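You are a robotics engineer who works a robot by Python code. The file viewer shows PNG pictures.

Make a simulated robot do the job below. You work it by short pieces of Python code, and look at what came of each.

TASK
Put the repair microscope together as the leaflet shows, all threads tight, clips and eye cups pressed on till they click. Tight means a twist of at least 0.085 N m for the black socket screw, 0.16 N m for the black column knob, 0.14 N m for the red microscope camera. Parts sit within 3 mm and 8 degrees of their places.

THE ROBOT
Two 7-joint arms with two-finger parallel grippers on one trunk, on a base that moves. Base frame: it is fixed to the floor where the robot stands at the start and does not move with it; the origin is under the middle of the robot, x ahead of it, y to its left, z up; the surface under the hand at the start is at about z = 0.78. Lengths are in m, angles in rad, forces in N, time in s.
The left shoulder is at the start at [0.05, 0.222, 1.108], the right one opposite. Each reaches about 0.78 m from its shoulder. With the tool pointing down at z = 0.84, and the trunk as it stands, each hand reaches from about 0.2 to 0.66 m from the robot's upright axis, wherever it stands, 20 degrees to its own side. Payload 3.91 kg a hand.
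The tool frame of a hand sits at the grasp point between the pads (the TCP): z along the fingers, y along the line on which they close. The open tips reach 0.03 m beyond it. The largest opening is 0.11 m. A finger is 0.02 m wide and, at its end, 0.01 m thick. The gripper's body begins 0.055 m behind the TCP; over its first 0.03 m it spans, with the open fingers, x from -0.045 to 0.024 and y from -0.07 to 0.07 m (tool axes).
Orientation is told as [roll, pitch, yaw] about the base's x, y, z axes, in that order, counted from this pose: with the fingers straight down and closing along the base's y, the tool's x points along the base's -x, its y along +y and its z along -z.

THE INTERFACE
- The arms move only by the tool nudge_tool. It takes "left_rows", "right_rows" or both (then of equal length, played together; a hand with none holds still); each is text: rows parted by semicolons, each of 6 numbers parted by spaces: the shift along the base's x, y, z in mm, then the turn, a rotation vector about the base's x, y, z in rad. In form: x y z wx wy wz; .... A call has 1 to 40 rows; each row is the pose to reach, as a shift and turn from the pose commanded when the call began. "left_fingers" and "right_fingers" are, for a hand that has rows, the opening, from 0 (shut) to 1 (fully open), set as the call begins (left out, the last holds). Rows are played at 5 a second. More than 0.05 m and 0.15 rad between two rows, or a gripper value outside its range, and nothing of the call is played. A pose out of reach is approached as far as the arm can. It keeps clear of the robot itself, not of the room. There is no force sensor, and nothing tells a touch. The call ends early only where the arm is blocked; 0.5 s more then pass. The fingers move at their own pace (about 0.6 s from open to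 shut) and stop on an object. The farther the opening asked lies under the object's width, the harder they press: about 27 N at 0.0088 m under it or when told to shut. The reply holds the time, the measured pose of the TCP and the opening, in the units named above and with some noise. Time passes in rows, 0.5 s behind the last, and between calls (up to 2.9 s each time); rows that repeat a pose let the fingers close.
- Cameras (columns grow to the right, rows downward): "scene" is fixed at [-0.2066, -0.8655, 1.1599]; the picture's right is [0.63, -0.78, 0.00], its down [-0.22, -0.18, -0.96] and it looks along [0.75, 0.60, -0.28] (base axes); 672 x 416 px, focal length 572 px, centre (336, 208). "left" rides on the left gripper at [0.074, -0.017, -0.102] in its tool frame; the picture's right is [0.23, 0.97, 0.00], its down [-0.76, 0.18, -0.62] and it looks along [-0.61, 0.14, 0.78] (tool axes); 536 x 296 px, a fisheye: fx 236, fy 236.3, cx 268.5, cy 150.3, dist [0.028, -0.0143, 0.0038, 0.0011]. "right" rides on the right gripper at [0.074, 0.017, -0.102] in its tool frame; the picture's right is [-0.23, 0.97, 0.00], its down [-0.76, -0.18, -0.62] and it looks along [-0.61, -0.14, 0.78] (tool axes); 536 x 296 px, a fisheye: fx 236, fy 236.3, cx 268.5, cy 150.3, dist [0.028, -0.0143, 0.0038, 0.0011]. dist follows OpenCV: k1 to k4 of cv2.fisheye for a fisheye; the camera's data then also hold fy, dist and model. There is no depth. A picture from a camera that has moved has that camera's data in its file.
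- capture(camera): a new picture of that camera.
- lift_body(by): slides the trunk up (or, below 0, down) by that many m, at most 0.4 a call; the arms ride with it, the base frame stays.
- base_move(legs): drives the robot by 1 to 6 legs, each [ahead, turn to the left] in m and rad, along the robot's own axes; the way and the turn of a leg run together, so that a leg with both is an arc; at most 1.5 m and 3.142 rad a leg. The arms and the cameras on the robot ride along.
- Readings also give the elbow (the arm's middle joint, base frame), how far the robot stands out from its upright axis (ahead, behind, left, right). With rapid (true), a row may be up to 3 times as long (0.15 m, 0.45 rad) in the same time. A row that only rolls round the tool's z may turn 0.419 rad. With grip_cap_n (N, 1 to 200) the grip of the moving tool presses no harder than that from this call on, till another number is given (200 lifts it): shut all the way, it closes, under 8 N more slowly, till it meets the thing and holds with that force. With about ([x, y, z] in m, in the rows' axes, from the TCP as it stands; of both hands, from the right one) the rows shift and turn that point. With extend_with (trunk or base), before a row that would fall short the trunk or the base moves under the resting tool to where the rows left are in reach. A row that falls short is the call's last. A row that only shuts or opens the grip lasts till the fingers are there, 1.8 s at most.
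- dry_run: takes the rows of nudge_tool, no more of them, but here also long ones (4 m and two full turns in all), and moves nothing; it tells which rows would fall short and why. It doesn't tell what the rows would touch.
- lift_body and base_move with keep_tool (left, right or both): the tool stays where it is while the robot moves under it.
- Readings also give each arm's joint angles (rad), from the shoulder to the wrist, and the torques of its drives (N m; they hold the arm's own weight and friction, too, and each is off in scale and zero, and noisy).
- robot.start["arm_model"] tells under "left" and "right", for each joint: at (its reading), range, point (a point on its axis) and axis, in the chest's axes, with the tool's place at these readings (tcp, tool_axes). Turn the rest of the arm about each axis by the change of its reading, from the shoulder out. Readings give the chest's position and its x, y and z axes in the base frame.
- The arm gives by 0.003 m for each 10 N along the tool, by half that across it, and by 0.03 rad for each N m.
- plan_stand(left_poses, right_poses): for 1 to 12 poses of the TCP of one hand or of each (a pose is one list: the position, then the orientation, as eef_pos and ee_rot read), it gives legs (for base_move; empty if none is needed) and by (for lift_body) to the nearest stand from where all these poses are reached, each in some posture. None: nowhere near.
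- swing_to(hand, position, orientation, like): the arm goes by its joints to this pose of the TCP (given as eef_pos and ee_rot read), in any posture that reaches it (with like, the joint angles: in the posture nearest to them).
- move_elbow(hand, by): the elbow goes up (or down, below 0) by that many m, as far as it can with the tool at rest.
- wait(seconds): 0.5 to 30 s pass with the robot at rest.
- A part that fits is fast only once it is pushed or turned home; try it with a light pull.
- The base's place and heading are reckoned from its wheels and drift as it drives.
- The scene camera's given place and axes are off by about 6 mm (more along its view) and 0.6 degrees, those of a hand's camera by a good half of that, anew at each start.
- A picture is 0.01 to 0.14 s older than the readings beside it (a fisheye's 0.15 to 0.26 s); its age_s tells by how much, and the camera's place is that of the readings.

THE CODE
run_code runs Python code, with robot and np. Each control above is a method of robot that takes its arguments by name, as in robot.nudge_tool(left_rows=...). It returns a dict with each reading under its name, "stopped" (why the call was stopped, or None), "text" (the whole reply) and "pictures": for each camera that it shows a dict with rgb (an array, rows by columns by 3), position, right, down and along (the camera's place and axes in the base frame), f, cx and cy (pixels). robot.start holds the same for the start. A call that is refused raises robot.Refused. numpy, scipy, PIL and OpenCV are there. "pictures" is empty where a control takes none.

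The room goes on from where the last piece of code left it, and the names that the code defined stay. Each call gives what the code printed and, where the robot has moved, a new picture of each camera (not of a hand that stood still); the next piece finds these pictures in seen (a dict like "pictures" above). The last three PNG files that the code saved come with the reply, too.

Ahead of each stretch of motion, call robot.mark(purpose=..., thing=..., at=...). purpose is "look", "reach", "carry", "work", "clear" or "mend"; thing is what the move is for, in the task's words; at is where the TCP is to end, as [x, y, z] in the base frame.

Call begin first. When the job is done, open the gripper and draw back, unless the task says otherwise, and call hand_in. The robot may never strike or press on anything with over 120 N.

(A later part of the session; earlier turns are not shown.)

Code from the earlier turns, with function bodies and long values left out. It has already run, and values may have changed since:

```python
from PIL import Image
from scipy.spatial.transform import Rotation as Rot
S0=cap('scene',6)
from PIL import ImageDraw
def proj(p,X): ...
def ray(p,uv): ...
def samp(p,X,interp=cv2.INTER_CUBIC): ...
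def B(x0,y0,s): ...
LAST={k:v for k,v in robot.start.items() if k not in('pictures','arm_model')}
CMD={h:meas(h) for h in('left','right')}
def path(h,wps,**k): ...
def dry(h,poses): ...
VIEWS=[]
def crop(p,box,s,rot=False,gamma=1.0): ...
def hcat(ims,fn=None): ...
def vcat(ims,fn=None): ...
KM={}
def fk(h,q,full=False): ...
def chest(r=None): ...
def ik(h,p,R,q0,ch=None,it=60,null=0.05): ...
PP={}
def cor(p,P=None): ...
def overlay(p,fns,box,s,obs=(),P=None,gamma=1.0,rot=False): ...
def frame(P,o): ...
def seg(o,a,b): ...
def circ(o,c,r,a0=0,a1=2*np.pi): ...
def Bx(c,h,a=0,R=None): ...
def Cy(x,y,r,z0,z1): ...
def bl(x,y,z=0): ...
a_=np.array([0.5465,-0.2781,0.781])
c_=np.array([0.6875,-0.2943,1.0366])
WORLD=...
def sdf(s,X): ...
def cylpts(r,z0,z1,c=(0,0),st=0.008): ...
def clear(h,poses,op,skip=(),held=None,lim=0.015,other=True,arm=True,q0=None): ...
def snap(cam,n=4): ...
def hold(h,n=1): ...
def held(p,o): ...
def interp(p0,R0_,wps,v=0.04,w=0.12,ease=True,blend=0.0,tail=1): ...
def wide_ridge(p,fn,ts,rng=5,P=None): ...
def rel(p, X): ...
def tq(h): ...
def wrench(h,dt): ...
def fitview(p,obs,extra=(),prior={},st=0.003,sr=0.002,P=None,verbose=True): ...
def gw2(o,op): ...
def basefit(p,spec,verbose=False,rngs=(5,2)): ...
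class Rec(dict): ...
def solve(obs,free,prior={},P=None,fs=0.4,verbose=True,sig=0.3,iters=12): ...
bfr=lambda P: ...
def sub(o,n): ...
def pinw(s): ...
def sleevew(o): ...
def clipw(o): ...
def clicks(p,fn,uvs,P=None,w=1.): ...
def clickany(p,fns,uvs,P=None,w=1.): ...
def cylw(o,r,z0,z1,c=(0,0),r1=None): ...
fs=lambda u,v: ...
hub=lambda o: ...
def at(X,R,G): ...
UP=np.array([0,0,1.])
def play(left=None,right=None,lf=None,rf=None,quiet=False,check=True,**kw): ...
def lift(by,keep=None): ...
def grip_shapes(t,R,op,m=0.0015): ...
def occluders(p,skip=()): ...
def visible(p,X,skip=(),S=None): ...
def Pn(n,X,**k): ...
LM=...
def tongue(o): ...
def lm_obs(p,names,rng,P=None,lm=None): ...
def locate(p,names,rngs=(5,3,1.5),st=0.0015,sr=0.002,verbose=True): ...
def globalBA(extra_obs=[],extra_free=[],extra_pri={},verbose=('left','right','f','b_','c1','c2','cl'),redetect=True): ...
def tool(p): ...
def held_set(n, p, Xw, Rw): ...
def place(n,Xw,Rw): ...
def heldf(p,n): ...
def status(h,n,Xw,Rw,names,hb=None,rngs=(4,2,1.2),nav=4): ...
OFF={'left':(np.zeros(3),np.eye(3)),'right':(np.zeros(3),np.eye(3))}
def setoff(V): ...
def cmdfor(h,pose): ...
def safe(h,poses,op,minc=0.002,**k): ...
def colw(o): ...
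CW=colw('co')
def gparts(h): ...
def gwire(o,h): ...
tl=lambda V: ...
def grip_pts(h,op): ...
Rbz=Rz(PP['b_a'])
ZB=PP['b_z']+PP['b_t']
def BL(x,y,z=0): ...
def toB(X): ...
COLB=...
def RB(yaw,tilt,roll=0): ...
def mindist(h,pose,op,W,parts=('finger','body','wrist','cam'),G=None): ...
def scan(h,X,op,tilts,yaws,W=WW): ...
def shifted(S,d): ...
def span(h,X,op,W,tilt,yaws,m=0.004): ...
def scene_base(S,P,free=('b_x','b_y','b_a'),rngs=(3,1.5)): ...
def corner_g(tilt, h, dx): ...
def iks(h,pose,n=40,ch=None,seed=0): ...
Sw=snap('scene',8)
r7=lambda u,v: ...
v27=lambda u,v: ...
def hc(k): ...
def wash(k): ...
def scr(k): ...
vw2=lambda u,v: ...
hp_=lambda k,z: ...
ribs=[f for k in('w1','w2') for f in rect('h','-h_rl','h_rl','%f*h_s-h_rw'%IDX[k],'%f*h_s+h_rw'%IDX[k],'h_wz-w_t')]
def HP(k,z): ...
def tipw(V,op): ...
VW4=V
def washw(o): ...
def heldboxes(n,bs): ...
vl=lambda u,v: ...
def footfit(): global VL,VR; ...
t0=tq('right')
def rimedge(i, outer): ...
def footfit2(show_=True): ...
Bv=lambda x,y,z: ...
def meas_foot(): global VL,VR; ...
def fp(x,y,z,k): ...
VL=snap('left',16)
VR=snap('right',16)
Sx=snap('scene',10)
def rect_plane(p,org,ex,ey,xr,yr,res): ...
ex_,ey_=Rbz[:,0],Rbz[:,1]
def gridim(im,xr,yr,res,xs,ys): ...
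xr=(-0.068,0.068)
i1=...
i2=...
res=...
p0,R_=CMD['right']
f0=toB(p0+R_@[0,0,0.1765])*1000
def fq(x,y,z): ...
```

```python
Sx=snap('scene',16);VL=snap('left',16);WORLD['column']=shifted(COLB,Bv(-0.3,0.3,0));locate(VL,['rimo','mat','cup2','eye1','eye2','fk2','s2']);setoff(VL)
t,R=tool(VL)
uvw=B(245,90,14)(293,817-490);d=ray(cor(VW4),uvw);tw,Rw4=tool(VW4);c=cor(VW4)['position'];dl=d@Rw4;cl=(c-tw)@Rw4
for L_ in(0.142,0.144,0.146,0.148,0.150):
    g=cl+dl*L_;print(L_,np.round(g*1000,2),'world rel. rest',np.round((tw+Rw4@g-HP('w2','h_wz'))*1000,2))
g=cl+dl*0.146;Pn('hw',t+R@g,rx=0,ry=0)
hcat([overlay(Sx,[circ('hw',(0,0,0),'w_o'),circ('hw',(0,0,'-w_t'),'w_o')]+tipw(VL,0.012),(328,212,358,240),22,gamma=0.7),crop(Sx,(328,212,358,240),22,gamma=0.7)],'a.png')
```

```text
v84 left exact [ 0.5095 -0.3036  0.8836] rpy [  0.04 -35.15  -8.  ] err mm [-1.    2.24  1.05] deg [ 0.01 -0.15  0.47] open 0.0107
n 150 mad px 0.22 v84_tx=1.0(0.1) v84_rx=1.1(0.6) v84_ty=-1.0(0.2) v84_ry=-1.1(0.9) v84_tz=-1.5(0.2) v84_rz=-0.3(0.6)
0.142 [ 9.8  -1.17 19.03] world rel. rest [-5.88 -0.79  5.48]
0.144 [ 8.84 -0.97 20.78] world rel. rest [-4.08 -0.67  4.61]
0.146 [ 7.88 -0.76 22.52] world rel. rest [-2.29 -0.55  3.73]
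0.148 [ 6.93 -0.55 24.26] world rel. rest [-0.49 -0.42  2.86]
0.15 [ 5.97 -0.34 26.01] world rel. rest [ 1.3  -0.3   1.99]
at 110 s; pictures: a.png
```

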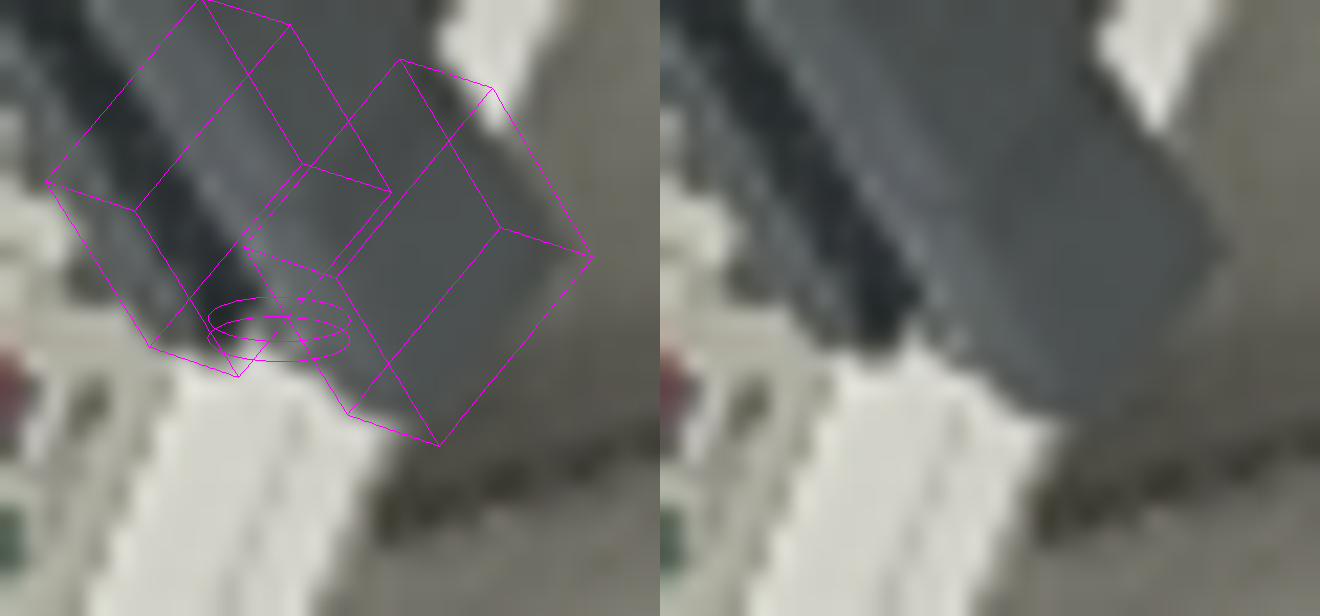

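```python
gW=cl+dl*0.1495;gW[1]=-0.0002
p0,R_=CMD['right'];OFF['right']=(Bv(-0.4,-1.0,-0.3),np.eye(3))
wr=(BL(0.03,0,0.245),RB(0,0))
pr=hold('right',2)+path('right',[(p0+UP*0.058,R_),cmdfor('right',wr)],blend=0.006,v=0.025,tail=0)
safe('right',pr[2:],0.045)
robot.mark(purpose='clear',thing='column',at=wr[0].tolist())
play(right=pr,rf=0.4)
holeL=BL(-0.0002,0.0452,0.008)
Rwl=RB(0,35);fin=at(holeL+UP*0.0050,Rwl,gW)
pl=path('left',[cmdfor('left',(fin[0]+Bv(-30,0,20),Rwl)),cmdfor('left',(fin[0]+UP*0.006,Rwl))],blend=0.01,v=0.02,tail=3)
safe('left',pl,0.012);clear('left',[fin],0.016)
robot.mark(purpose='carry',thing='washer',at=fin[0].tolist())
play(left=pl)
V=snap('left',10);VR=snap('right',8)
NEAR=['rimo','mat','cup2','eye1','eye2','fk2','s2']
locate(V,NEAR);setoff(V);t,R=tool(V);print('washer top - hole',(t+R@gW-holeL)@Rbz*1000)
Pn('co',BL(-0.0003,0.0003,0),a=PP['b_a'])
overlay(V,CW['holes']+CW['foot']+[circ(lambda P:(t+R@gW,np.eye(3)),(0,0,0),'w_i')],(160,50,330,140),8,gamma=0.8).save('a.png')
```

```text
right 6 rows; near: finger-column 9.8@0 | ik err 0.0000 margin 0.45 q_end [ 1.68  0.39 -1.64  1.44  1.67 -1.55  1.08]
right pos [ 0.6186 -0.3658  1.0427] rpy(deg) [-0.1  0.4 -8. ] open 0.0439 err mm [ 0.8  0.4 -0.1] deg [-0.06  0.41  0.43] q [ 1.64  0.39 -1.58  1.44  1.64 -1.6   1.07]
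left 10 rows; near: finger-column 5.8@6, body-column 9.3@6, finger-leaflet 10.0@5, finger-base 14.1@6 | ik err 0.0000 margin 0.35 q_end [ 1.34  0.08 -2.02  1.57 -2.49  1.2  -1.3 ]
left 1 rows; near: finger-column -0.4@0, finger-leaflet 6.8@0, finger-base 7.9@0, body-column 9.4@0 | ik err 0.0000 margin 0.33 q_end [ 1.29  0.09 -1.98  1.56 -2.53  1.22 -1.33]
left pos [ 0.5843 -0.3143  0.8432] rpy(deg) [ -0.1 -35.2  -8.4] open 0.0107 err mm [-0.3  3.4  1.9] deg [ 0.   -0.39  0.46] q [ 1.28  0.11 -1.95  1.59 -2.54  1.25 -1.35]
v85 left exact [ 0.5844 -0.3154  0.8416] rpy [  0.16 -35.1   -8.6 ] err mm [-0.1   2.32  0.28] deg [ 0.19 -0.34  0.41] open 0.0107
v86 right exact [ 0.6179 -0.3677  1.0415] rpy [-0.03  0.19 -8.24] err mm [ 0.14 -1.42 -1.34] deg [0.   0.19 0.22] open 0.0439
n 104 mad px 0.26 v85_tx=-0.2(0.1) v85_rx=0.7(0.5) v85_ty=-1.4(0.1) v85_ry=-2.5(0.8) v85_tz=-0.4(0.1) v85_rz=0.3(0.6)
washer top - hole [-0.0611 -0.2821 11.536 ]
at 115 s; pictures: scene, right, left, a.png
```

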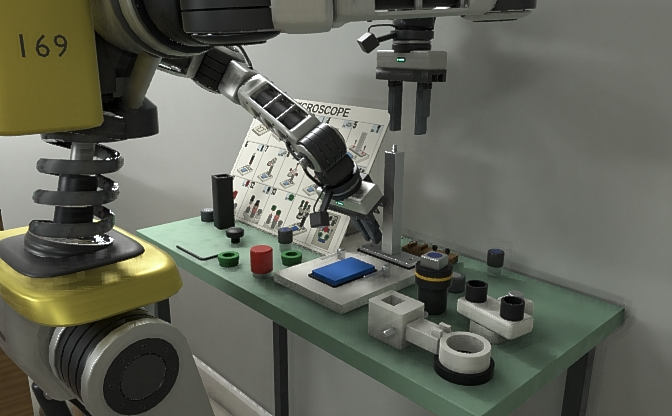

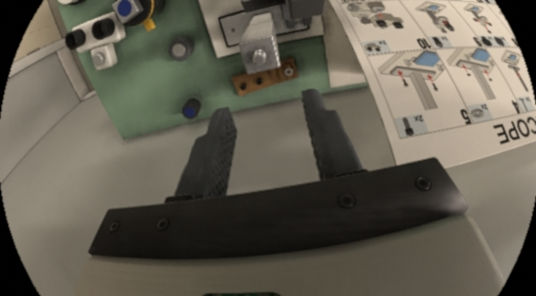

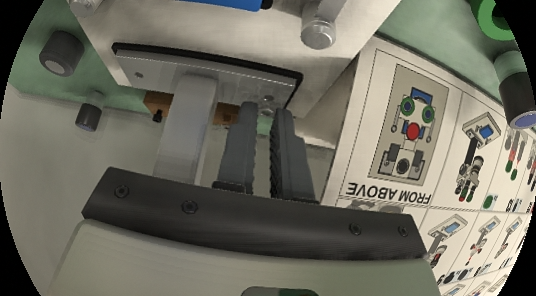

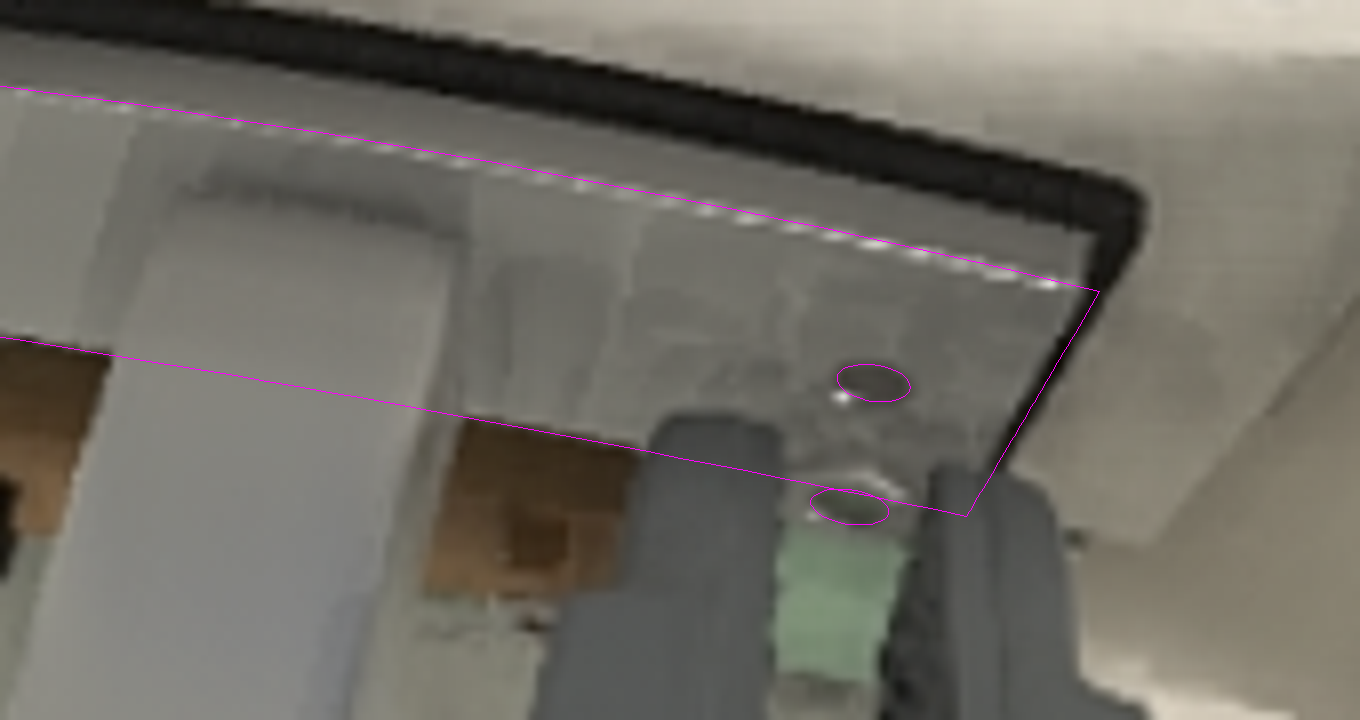

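```python
VH=V
p0,R_=CMD['left'];c=Bv(0,0.3,0)
play(left=[(p0+c-UP*z,R_) for z in(0.002,0.004,0.0055,0.0066,0.0066,0.0066,0.0066)],grip_cap_n=4,quiet=True)
V=snap('left',10);locate(V,NEAR,verbose=False);setoff(V);t,R=tool(V);print('washer top - hole',(t+R@gW-holeL)@Rbz*1000,tq('left'))
overlay(V,CW['holes']+[circ(lambda P:(t+R@gW,np.eye(3)),(0,0,0),'w_i')],(230,80,310,130),11,gamma=0.8).save('a.png')
```

```text
v87 left exact [ 0.5827 -0.3155  0.8355] rpy [  0.02 -35.16  -8.33] err mm [-1.91  1.92  0.78] deg [ 0.07 -0.38  0.59] open 0.0107
washer top - hole [-0.1146 -0.2973  5.2486] [14.71 -1.    4.3   1.77 -0.19 -0.16  0.15]
at 116 s; pictures: scene, left, a.png
```

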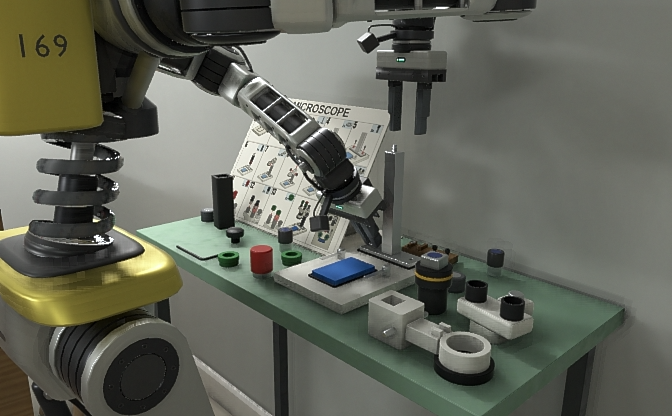

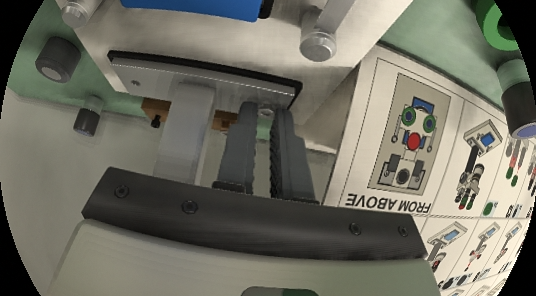

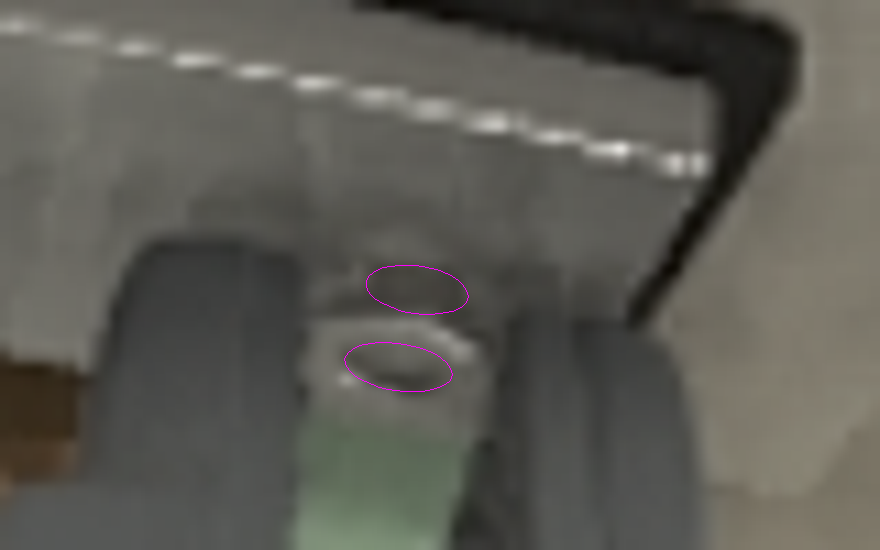

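```python
robot.mark(purpose='clear',thing='washer',at=CMD['left'][0].tolist())
p0,R_=CMD['left']
play(left=[(p0+Bv(0,0.2,-0.3),R_)]*6,lf=0.0145/0.11,quiet=True)
V=snap('left',12);locate(V,NEAR,verbose=False);setoff(V)
Pn('wl',holeL+UP*0.0016,rx=0,ry=0)
hcat([overlay(V,[circ('wl',(0,0,0),'w_i'),circ('wl',(0,0,0),'w_o')],(245,85,295,125),14,gamma=0.8),crop(V,(245,85,295,125),14,gamma=0.8)],'a.png')
```

```text
v88 left exact [ 0.584  -0.3158  0.8357] rpy [ -0.41 -34.86  -8.31] err mm [-0.6   1.43  1.35] deg [-0.23 -0.03  0.36] open 0.0146
at 118 s; pictures: scene, left, a.png
```

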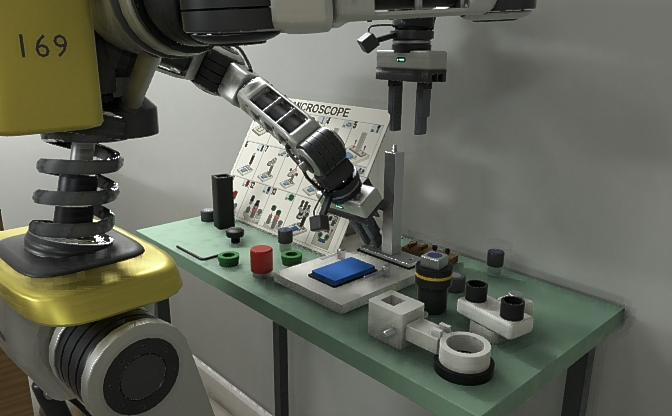

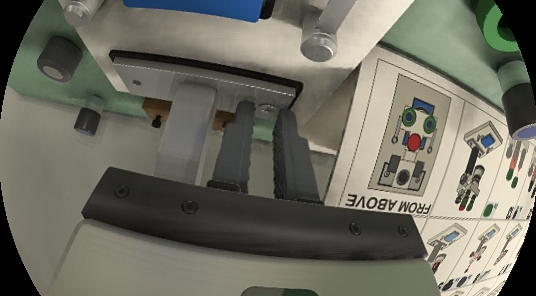

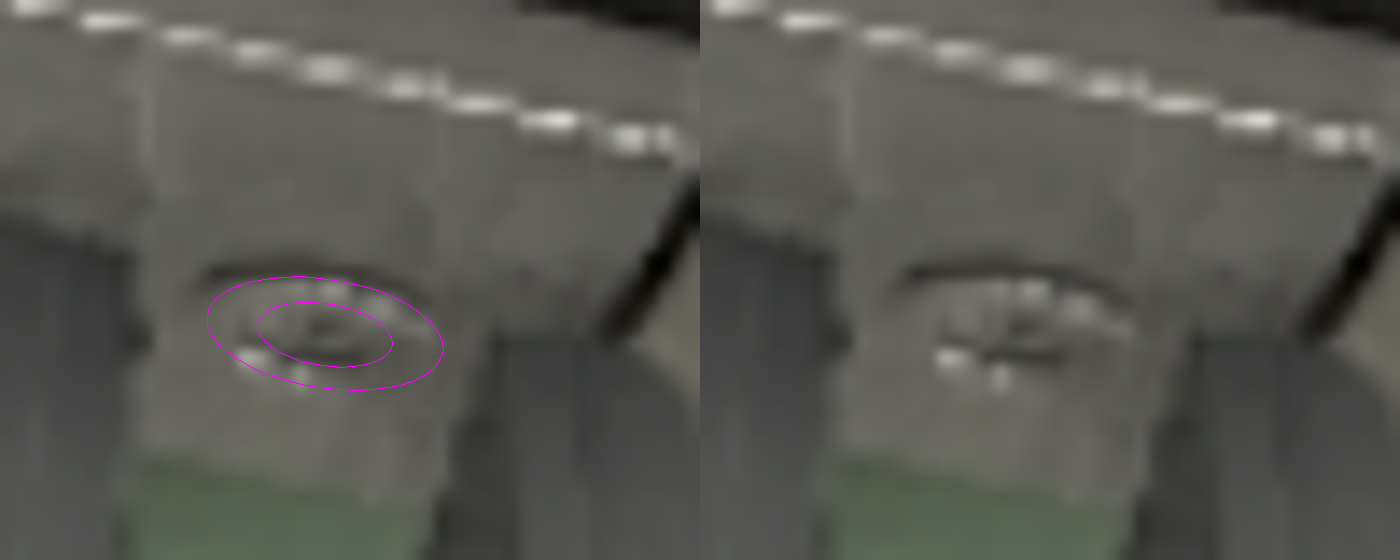

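```python
V88=V
p0,R_=CMD['left']
wl2=at(BL(-0.055,0.035,0.055),RB(0,35),gW)
pl=path('left',[(p0+Bv(-2,0,14),R_),cmdfor('left',wl2)],blend=0.006,v=0.018,tail=3)
safe('left',pl[1:],0.0146)
robot.mark(purpose='clear',thing='washer',at=wl2[0].tolist())
play(left=pl)
V=snap('left',12);locate(V,NEAR+['s1']);VR=snap('right',16);locate(VR,['rimo','eye2','fk2','s1','s2','w1','holder','zoom'])
wc=[circ('wl',(0,0,0),'w_i'),circ('wl',(0,0,0),'w_o')]
u=proj(cor(V),frame(PP,'wl')[0]).astype(int);u2=proj(cor(VR),frame(PP,'wl')[0]).astype(int)
bx=lambda u,a,b=None:(int(u[0]-a),int(u[1]-(b or a)),int(u[0]+a),int(u[1]+(b or a)))
vcat([hcat([overlay(V,wc,bx(u,16,10),20,gamma=0.8),crop(V,bx(u,16,10),20,gamma=0.8)]),hcat([overlay(VR,wc,bx(u2,16,10),20,gamma=0.8),crop(VR,bx(u2,16,10),20,gamma=0.8)])],'a.png')
```

```text
left 9 rows; near: finger-column 8.6@0, finger-leaflet 9.7@0, body-column 10.0@0 | ik err 0.0000 margin 0.36 q_end [ 1.44  0.05 -2.05  1.8  -2.43  1.34 -1.14]
left pos [ 0.5278 -0.3177  0.8776] rpy(deg) [  0.1 -34.8  -8.5] open 0.0146 err mm [-1.7  0.9  1.4] deg [-0.05 -0.13  0.37] q [ 1.32  0.1  -1.93  1.81 -2.51  1.44 -1.24]
v89 left exact [ 0.53   -0.3178  0.8771] rpy [  0.02 -34.9   -8.48] err mm [0.45 0.8  0.96] deg [-0.09 -0.19  0.41] open 0.0146
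n 165 mad px 0.19 v89_tx=-1.0(0.1) v89_rx=3.0(0.6) v89_ty=-0.5(0.2) v89_ry=-2.2(0.7) v89_tz=-0.6(0.1) v89_rz=-1.5(0.5)
v90 right exact [ 0.6179 -0.3677  1.0416] rpy [-0.03  0.19 -8.24] err mm [ 0.14 -1.42 -1.24] deg [-0.    0.19  0.22] open 0.0439
n 194 mad px 0.44 v90_tx=-0.8(0.5) v90_rx=0.5(1.6) v90_ty=0.3(0.6) v90_ry=-1.3(1.5) v90_tz=0.1(0.3) v90_rz=2.0(0.7)
at 120 s; pictures: scene, left, a.png
```

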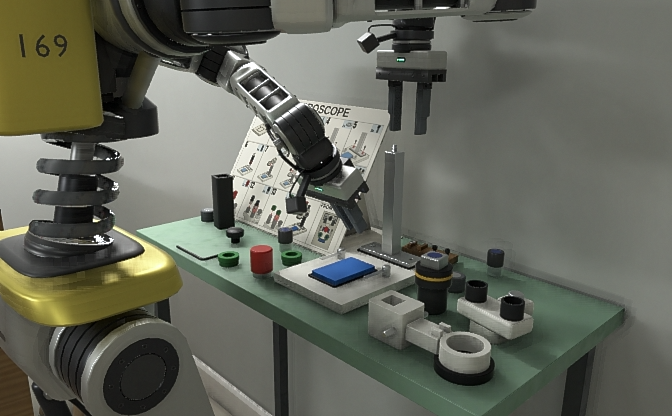

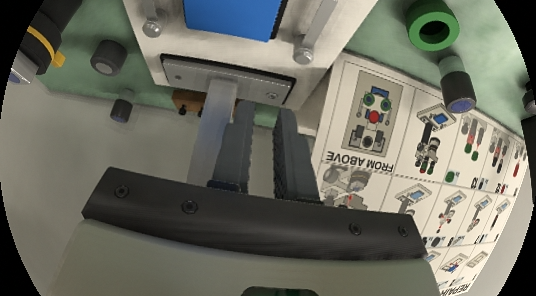

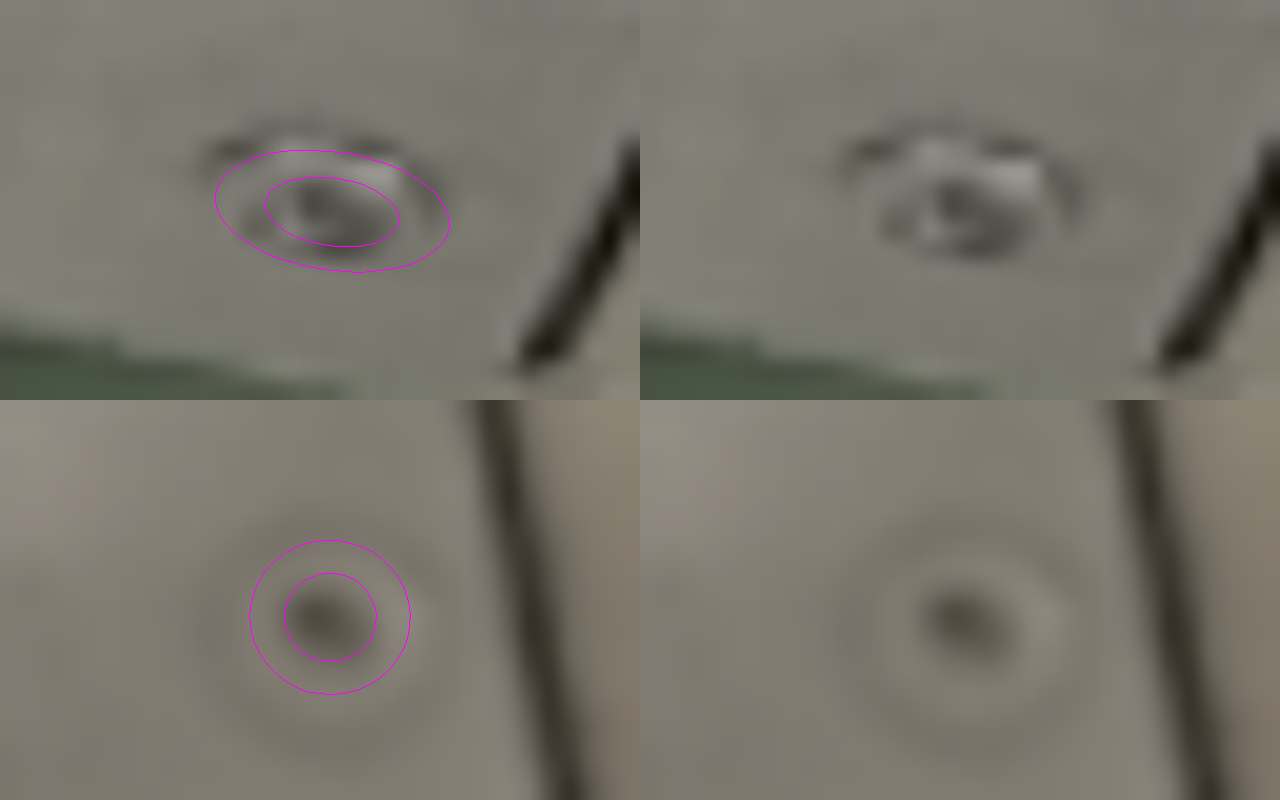

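```python
Pn('wl',BL(0.0,0.0445,0.0096));WORLD['washL']=[Cy(*BL(0,0.0445)[:2],0.0055,ZB+0.008,ZB+0.0096)]
V90=VR;V89=V
Xw1=HP('w1','h_wz-w_t/2');print(toB(Xw1))
G=grip_pts('right',0.015)
for tl_ in(-4,0,4,8):
    print(tl_,[(y,)+tuple(int(1000*mindist('right',at(Xw1,RB(y,tl_),(0.005,0,0.0265)),0.015,W,G=G)) for W in(WORLD['column'][1:],WORLD['leaflet']+WORLD['support'],WORLD['wall'])) for y in(-8,-4,0,4,8)])
# the leaflet's right edge, from close views
edge=seg(lambda P:(np.zeros(3),np.eye(3)),tuple(a_),tuple(c_))
hcat([overlay(V90,[edge],(310,0,410,170),4.5),overlay(V89,[edge],(290,35,370,185),5),overlay(S0,[edge],(325,100,405,260),4.5)],'a.png')
```

```text
[0.0821 0.019  0.0025]
-4 [(-8, 19, 12, 2), (-4, 14, 11, 2), (0, 9, 9, 2), (4, 3, 8, 2), (8, -2, 6, 2)]
0 [(-8, 19, 9, 20), (-4, 14, 8, 20), (0, 9, 8, 20), (4, 3, 8, 20), (8, -2, 7, 20)]
4 [(-8, 15, 7, 26), (-4, 14, 7, 28), (0, 9, 8, 29), (4, 3, 9, 28), (8, -3, 9, 26)]
8 [(-8, 2, 5, 33), (-4, 3, 6, 34), (0, 2, 8, 35), (4, 2, 7, 34), (8, -3, 4, 33)]
at 120 s; pictures: a.png
```

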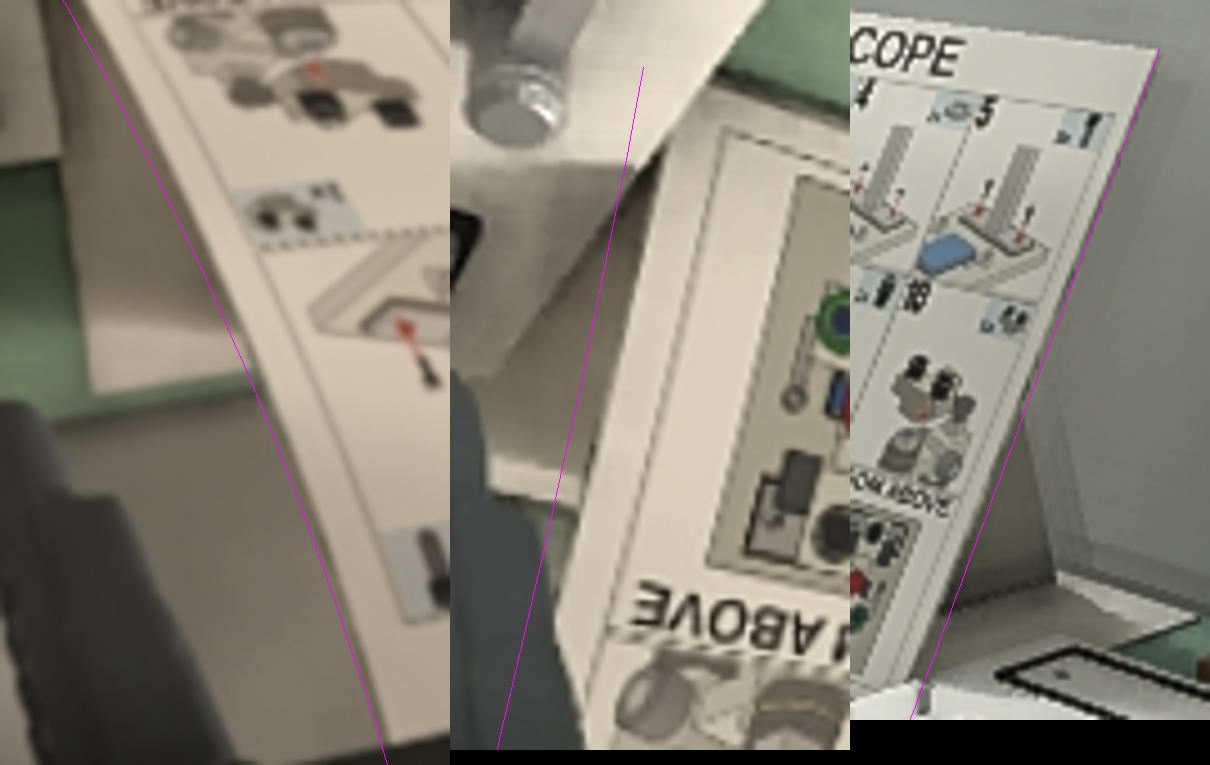

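```python
PP.update(lf_x0=-0.055,lf_y0=0.085,lf_x1=0.089,lf_y1=0.085)
edge=seg('b',('lf_x0','lf_y0',-0.018),('lf_x1','lf_y1',0.2375))
e89=lambda u,v:B(290,35,5)(u-450,v);e90=B(310,0,4.5);es=lambda u,v:B(325,100,4.5)(u-850,v)
for it in range(3):
    O=[clicks(V89,edge,[e89(*a) for a in((670,130),(641,245),(600,420),(560,615))]),clicks(V90,edge,[e90(*a) for a in((82,0),(168,170),(257,375),(330,570),(391,738))]),clicks(S0,edge,[es(*a) for a in((1157,52),(1025,400),(915,680))])]
    solve(O,['lf_x0','lf_y0','lf_x1','lf_y1'],fs=1,verbose=it==2)
a_=bl(PP['lf_x0'],PP['lf_y0'],-0.018);c_=bl(PP['lf_x1'],PP['lf_y1'],0.2375)
ez=(c_-a_);hl=np.linalg.norm(ez);ez/=hl;ey=Rbz[:,1]-ez*(Rbz[:,1]@ez);ey/=np.linalg.norm(ey);ex=np.cross(ey,ez)
WORLD['leaflet']=[Bx(a_+ey*0.2+ez*hl/2+ex*0.0015,(0.0025,0.2,hl/2+0.002),R=np.stack([ex,ey,ez],1))]
WORLD['support']=[Bx(BL(0.05,0.30,0.02),(0.07,0.145,0.04),PP['b_a']),Bx(BL(0.04,0.285,-0.017),(0.09,0.2,0.001),PP['b_a'])]
Rw1=RB(0,3);gW1=np.array([0.005,0,0.0265]);fin=at(Xw1,Rw1,gW1)
pr=path('right',[(fin[0]+UP*0.15+Bv(-8,0,0),RB(0,2)),(fin[0]+UP*0.10,Rw1),(fin[0]+UP*0.025,Rw1)],blend=0.01,v=0.03,tail=3)
pr=path('right',[(BL(0.055,0.005,0.238),RB(0,1)),(fin[0]+UP*0.17,RB(0,3)),(fin[0]+UP*0.025,Rw1)],blend=0.012,v=0.03,tail=3)
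clear('right',pr+[fin],0.0135,lim=0.02);dry('right',pr+[fin])
```

```text
n 12 mad px 0.48 lf_x0=-50.7(1.5) lf_y0=84.5(0.5) lf_x1=88.9(1.6) lf_y1=83.0(0.7)
right 14 rows; near: forearm-column -9.7@13, finger-w1 1.3@13, forearm-leaflet 4.2@13, body-leaflet 5.0@4, finger-holder 5.2@13, cam-column 9.7@7, wrist-leaflet 16.2@9, finger-table 16.7@13, wrist-column 18.4@13, forearm-wall 19.7@3 | ik err 0.0000 margin 0.44 q_end [ 1.18  0.13 -1.52  0.86  1.23 -1.29  0.81]
every row is in reach
at 120 s; pictures: scene
```

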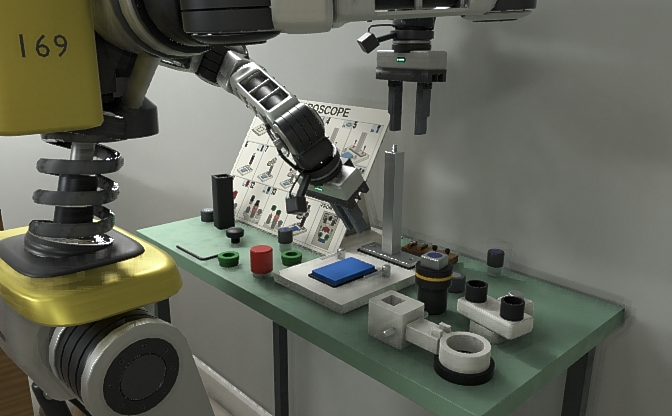

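```python
def armpts(h,st):
    cp,cR=chest(st);return fk(h,st[h+'_joint angles'],True)[3]@cR.T+cp
def tube(a,b,r):
    def mk(s):
        def f(P,t,q):
            X=a+(b-a)*t[:,None];n=np.cross(b-a,X-q['position']);return X+s*r*n/np.linalg.norm(n,axis=1,keepdims=True)
        return f
    return [mk(1),mk(-1)]
def ball(c,r):
    def f(P,t,q):
        d=c-q['position'];u=np.cross(d,UP);u/=np.linalg.norm(u);v=np.cross(d,u);v/=np.linalg.norm(v);return c+r*(np.cos(2*np.pi*t)[:,None]*u+np.sin(2*np.pi*t)[:,None]*v)
    return f
A=armpts('left',Sw['st']);Ar=armpts('right',Sw['st'])
Sy=[v for v in VIEWS if v['cam']=='scene' and v['name']>'v52' and len(v['name'])==3][0];Ay=armpts('right',Sy['st'])
hcat([overlay(Sw,tube(A[3],A[5],0.04)+[ball(A[5],0.04),ball(A[3],0.055)],(190,20,450,220),3,gamma=0.7),overlay(Sy,tube(Ay[3],Ay[5],0.04)+[ball(Ay[5],0.04)],(200,0,460,130),3,gamma=0.7)],'a.png')
print(LAST['right_elbow'],Sy['name'])
```

```text
[0.4282, -0.5859, 1.2249] v57
at 120 s; pictures: a.png
```

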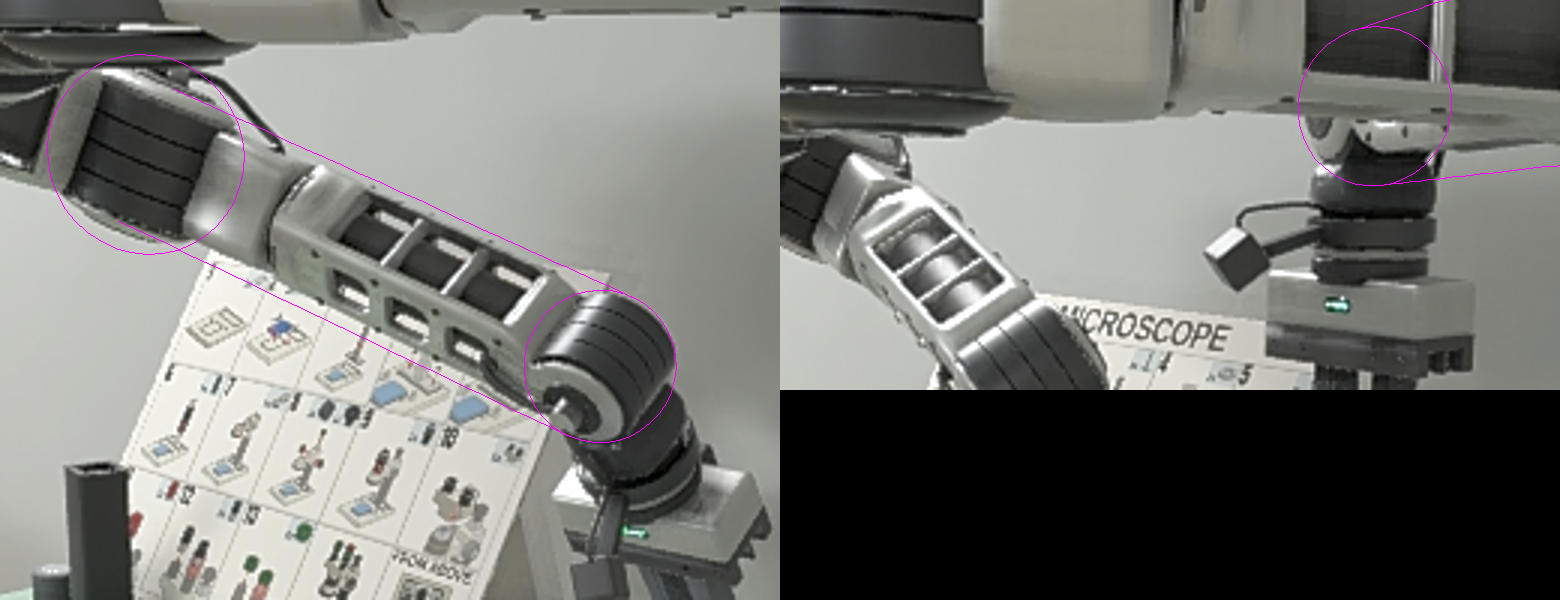

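```python
import inspect
_gp=grip_pts
def grip_pts(h,op):
    G=_gp(h,op);G['wrist']=np.vstack([cylpts(0.035,-.16,-.103),cylpts(0.042,-.23,-.16)]);return G
def clear(h,poses,op,skip=(),held=None,lim=0.015,other=True,arm=True,q0=None):
    G=grip_pts(h,op)
    if held is not None:G['held']=held
    W=dict(WORLD);oh='left' if h=='right' else 'right'
    if other:
        po,Ro=CMD[oh] if other is True else other;oo=LAST[oh+'_opening'];cy=-0.019 if oh=='left' else 0.019
        W['otherhand']=[Bx(po+Ro@[0,0,-0.079],(0.024,0.06,0.024),R=Ro),Bx(po+Ro@[-0.033,0,-0.083],(0.012,0.022,0.023),R=Ro),Bx(po+Ro@[0,0,-0.013],(0.011,oo/2+0.015,0.042),R=Ro),Bx(po+Ro@[0.068,cy*0.8,-0.118],(0.034,0.018,0.024),R=Ro),Bx(po+Ro@[0,0,-0.165],(0.04,0.04,0.065),R=Ro)]
        if other is True:
            A=armpts(oh,LAST);d=A[5]-A[3];Rr=Rot.align_vectors([d],[[0,0,1]])[0].as_matrix();W['otherarm']=[Bx((A[5]+A[3])/2,(0.04,0.04,np.linalg.norm(d)/2+0.02),R=Rr)]
    best={};q=np.array(LAST[h+'_joint angles'] if q0 is None else q0);cp,cR=chest();wq=0;mm=9
    for i,(p,R) in enumerate(poses):
        GG={k:v@R.T+p for k,v in G.items()}
        if arm:
            q,e=ik(h,p,R,q,it=25,null=0.02);wq=max(wq,e);Pn_=fk(h,q,True)[3]@cR.T+cp;mm=min(mm,np.min(np.minimum(q-KM[h]['lo'],KM[h]['hi']-q)))
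            GG['forearm']=Pn_[3]+(Pn_[5]-Pn_[3])*np.linspace(0,1,30)[:,None]
        for k,X in GG.items():
            for n,ss in W.items():
                if n in skip or (k,n) in skip:continue
                d=min(sdf(s,X).min() for s in ss)-(0.041 if k=='forearm' else 0)
                if d<lim and d<best.get((k,n),(9,))[0]:best[(k,n)]=(d,i)
    print(h,len(poses),'rows; near:',', '.join('%s-%s %.1f@%d'%(*k,v[0]*1000,v[1]) for k,v in sorted(best.items(),key=lambda a:a[1][0])),('| ik err %.4f margin %.2f q_end %s'%(wq,mm,np.round(q,2))) if arm else '')
    return q
setoff(V90);print(OFF['right'][0])
Rw1=RB(-1,3);fin=at(Xw1,Rw1,gW1);side=Bv(0,-2.5,0)
pr=path('right',[cmdfor('right',a) for a in[(BL(0.058,0.008,0.238),RB(0,1)),(fin[0]+UP*0.175+side,Rw1),(fin[0]+UP*0.06+side,Rw1)]],blend=0.012,v=0.028,tail=3)
safe('right',[(p+OFF['right'][0],R) for p,R in pr],0.015,lim=0.02)
robot.mark(purpose='reach',thing='washer',at=fin[0].tolist())
play(right=pr,rf=0.0145/0.11)
VR=snap('right',10);HN=['holder','s1','s2','w1','eye2'];locate(VR,HN+['rimo']);setoff(VR);print(OFF['right'][0],LAST['right_elbow'])
clear('right',path('right',[cmdfor('right',fin)]),0.015,lim=0.02)
overlay(VR,[f[0] for k in('w1','s1','s2') for f in LM[k]]+ribs,(170,20,310,120),7,gamma=0.8).save('a.png')
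```

```text
[-0.0005 -0.001  -0.001 ]
right 12 rows; near: body-leaflet 7.2@7, cam-column 8.9@8 | ik err 0.0000 margin 0.44 q_end [ 1.3   0.2  -1.55  1.02  1.32 -1.37  0.9 ]
right pos [ 0.6749 -0.3575  0.886 ] rpy(deg) [ 0.1 -3.  -9.7] open 0.0149 err mm [-0.4  0.6 -1.7] deg [0.14 0.06 0.06] q [ 1.36  0.2  -1.68  1.02  1.43 -1.3   0.92]
v91 right exact [ 0.6753 -0.3585  0.8864] rpy [ 0.03 -3.17 -9.78] err mm [ 0.02 -0.37 -1.32] deg [ 0.04 -0.05  0.01] open 0.0149
n 149 mad px 0.46 v91_tx=-0.8(0.3) v91_rx=4.3(1.6) v91_ty=-1.4(0.3) v91_ry=-0.1(1.7) v91_tz=-0.3(0.3) v91_rz=-0.1(1.0)
[-0.0007 -0.0013 -0.0017] [0.4451, -0.5258, 1.1453]
right 5 rows; near: finger-w1 0.9@3, body-leaflet 5.5@0, finger-holder 6.9@3, forearm-column 10.3@4, cam-column 10.6@0, finger-table 18.3@3, wrist-leaflet 19.7@3 | ik err 0.0000 margin 0.52 q_end [ 1.19  0.12 -1.55  0.85  1.26 -1.27  0.83]
at 122 s; pictures: scene, right, a.png
```

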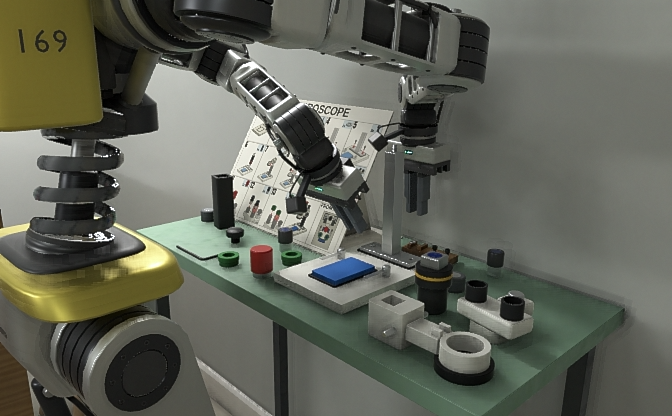

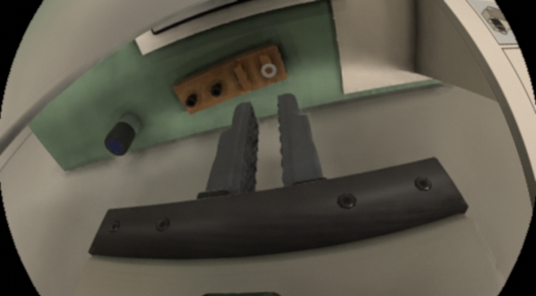

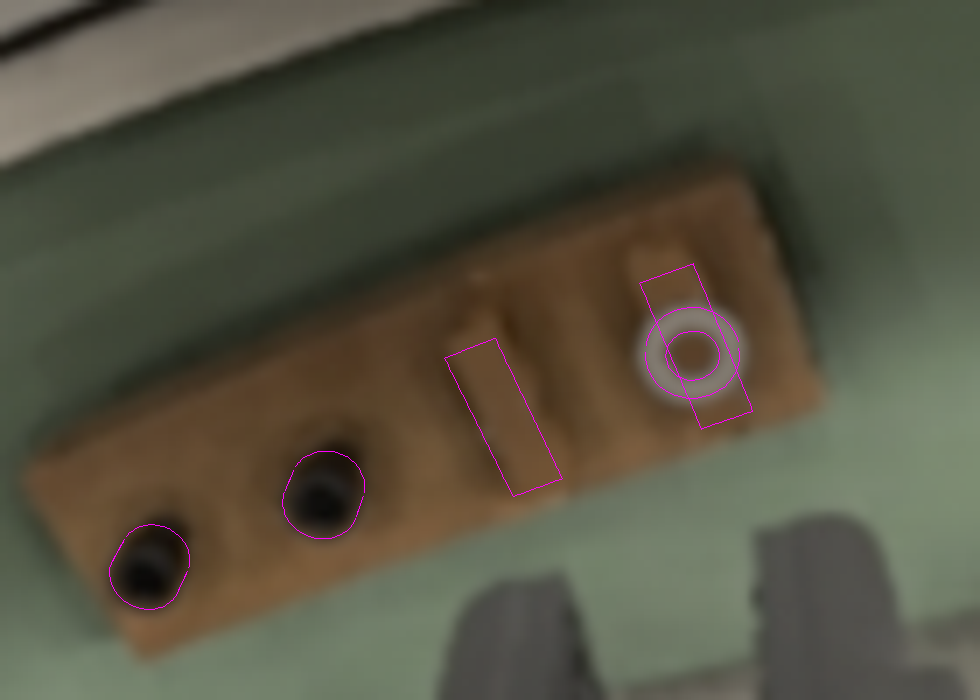

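```python
import inspect
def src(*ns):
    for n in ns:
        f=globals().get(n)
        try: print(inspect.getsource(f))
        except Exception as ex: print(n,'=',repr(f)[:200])
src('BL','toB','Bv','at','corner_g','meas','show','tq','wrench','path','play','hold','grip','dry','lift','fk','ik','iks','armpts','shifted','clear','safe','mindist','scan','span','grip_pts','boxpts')
```

```text
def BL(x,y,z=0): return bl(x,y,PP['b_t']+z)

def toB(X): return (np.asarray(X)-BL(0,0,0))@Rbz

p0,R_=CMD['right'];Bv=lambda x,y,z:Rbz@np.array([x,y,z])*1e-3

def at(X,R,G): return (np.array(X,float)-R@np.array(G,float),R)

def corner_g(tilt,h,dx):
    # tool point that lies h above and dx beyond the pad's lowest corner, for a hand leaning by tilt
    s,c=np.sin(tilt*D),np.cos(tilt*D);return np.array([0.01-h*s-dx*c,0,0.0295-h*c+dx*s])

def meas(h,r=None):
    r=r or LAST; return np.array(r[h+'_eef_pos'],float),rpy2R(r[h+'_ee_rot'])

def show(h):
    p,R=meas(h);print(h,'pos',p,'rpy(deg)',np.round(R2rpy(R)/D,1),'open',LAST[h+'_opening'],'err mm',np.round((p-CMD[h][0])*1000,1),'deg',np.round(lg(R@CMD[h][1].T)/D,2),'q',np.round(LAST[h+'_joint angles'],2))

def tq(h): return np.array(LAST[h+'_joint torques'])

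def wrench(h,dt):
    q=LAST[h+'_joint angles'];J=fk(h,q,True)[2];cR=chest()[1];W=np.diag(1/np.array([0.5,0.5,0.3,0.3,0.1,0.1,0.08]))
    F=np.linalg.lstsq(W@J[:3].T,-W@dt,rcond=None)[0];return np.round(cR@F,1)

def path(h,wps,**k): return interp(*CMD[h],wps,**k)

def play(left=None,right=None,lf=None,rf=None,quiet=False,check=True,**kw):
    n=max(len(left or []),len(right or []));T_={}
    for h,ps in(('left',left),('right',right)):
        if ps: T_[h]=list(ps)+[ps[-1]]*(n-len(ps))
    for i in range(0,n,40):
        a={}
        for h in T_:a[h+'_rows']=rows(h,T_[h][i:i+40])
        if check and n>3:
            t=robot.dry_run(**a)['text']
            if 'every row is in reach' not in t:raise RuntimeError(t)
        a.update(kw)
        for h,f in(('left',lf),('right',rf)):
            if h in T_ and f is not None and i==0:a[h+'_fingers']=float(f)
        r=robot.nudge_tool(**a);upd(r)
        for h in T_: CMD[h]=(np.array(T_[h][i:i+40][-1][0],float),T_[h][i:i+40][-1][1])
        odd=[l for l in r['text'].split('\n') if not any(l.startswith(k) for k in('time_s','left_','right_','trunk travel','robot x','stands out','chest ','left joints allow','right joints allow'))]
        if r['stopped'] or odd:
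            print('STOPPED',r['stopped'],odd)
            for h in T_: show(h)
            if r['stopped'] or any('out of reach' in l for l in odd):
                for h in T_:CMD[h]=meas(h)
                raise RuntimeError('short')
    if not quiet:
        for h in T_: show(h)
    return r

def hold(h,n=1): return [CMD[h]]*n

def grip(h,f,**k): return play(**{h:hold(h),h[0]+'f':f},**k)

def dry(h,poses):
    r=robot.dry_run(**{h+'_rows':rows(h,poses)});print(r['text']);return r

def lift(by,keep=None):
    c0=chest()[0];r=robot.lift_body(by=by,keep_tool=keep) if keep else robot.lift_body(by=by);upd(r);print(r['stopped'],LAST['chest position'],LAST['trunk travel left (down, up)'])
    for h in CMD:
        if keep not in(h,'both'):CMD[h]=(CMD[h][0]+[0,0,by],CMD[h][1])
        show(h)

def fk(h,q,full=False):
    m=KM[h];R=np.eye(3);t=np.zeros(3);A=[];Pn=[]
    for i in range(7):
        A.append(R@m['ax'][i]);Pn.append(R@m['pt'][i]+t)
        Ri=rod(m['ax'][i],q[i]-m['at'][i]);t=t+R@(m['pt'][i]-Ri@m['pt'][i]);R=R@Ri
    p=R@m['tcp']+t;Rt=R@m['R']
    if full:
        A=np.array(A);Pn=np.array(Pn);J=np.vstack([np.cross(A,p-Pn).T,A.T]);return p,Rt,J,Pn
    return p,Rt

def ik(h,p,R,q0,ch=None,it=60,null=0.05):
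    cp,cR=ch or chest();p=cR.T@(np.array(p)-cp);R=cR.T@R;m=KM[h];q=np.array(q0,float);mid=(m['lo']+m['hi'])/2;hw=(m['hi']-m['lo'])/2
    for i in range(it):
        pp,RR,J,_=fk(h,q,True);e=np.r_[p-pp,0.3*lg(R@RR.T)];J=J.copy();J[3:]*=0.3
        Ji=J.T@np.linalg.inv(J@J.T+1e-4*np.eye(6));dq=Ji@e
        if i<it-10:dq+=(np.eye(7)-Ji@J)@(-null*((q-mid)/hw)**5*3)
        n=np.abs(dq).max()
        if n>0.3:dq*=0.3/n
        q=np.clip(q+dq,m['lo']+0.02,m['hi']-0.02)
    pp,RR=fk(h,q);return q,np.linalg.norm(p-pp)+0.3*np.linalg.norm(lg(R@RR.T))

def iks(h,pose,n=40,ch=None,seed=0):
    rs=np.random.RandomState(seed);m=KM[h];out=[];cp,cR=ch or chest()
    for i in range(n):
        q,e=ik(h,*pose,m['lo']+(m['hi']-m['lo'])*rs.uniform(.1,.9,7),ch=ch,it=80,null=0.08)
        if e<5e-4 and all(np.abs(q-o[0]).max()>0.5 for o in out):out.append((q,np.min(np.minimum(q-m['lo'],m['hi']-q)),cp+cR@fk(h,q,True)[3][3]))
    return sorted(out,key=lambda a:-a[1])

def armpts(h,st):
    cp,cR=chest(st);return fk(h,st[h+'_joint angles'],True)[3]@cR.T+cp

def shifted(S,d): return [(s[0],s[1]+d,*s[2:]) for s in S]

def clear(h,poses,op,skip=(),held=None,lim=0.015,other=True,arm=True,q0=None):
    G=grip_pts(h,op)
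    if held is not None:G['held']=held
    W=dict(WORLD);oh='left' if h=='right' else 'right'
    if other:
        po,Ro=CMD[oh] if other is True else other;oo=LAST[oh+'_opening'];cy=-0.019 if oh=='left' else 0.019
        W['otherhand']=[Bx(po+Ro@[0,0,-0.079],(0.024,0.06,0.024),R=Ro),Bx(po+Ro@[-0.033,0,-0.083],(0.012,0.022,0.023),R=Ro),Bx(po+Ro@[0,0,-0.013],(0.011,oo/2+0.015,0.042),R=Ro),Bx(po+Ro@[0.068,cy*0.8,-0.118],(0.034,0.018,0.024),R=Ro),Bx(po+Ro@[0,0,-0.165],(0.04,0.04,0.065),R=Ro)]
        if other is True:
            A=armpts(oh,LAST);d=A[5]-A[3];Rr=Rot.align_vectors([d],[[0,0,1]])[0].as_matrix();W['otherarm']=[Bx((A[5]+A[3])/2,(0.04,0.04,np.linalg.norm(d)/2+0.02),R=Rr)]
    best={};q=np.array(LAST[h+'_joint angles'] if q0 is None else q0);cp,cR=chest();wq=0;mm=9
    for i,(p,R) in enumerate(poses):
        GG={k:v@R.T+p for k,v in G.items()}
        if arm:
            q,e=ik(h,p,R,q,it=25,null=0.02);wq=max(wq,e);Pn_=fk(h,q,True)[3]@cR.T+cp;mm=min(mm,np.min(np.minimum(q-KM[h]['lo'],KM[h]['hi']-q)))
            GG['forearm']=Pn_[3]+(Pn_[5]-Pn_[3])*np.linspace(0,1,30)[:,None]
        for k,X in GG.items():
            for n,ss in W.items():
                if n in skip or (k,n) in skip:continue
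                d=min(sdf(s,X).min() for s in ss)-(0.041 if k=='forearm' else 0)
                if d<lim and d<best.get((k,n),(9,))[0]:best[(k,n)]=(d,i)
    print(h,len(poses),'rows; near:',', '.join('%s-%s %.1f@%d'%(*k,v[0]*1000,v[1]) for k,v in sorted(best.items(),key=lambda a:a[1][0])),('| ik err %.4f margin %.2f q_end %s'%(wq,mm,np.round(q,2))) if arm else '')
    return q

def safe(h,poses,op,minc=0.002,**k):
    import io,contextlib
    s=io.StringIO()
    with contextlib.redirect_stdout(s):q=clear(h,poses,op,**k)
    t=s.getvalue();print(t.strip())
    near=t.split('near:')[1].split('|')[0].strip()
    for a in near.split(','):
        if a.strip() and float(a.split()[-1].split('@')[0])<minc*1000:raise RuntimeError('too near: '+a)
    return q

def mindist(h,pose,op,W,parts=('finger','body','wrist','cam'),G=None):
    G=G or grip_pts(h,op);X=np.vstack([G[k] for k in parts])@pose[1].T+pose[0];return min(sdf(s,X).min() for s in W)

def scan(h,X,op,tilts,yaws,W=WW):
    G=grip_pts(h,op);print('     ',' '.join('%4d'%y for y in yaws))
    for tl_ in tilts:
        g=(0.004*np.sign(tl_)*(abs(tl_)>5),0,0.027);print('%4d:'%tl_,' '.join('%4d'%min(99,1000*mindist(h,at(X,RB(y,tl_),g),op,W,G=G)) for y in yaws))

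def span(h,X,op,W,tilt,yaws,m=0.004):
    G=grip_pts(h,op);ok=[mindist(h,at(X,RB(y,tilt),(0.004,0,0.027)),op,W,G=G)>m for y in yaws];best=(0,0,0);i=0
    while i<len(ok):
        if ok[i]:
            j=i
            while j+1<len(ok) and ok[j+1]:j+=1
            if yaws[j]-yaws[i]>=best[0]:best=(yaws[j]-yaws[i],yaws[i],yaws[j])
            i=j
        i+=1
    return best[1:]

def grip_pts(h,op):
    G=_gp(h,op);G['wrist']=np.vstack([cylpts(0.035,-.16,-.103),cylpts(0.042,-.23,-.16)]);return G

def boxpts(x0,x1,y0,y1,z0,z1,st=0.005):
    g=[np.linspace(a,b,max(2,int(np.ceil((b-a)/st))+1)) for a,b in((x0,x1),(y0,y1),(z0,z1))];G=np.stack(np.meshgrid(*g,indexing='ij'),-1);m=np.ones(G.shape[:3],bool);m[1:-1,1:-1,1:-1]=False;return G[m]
at 122 s; pictures: none, as the robot has not moved
```

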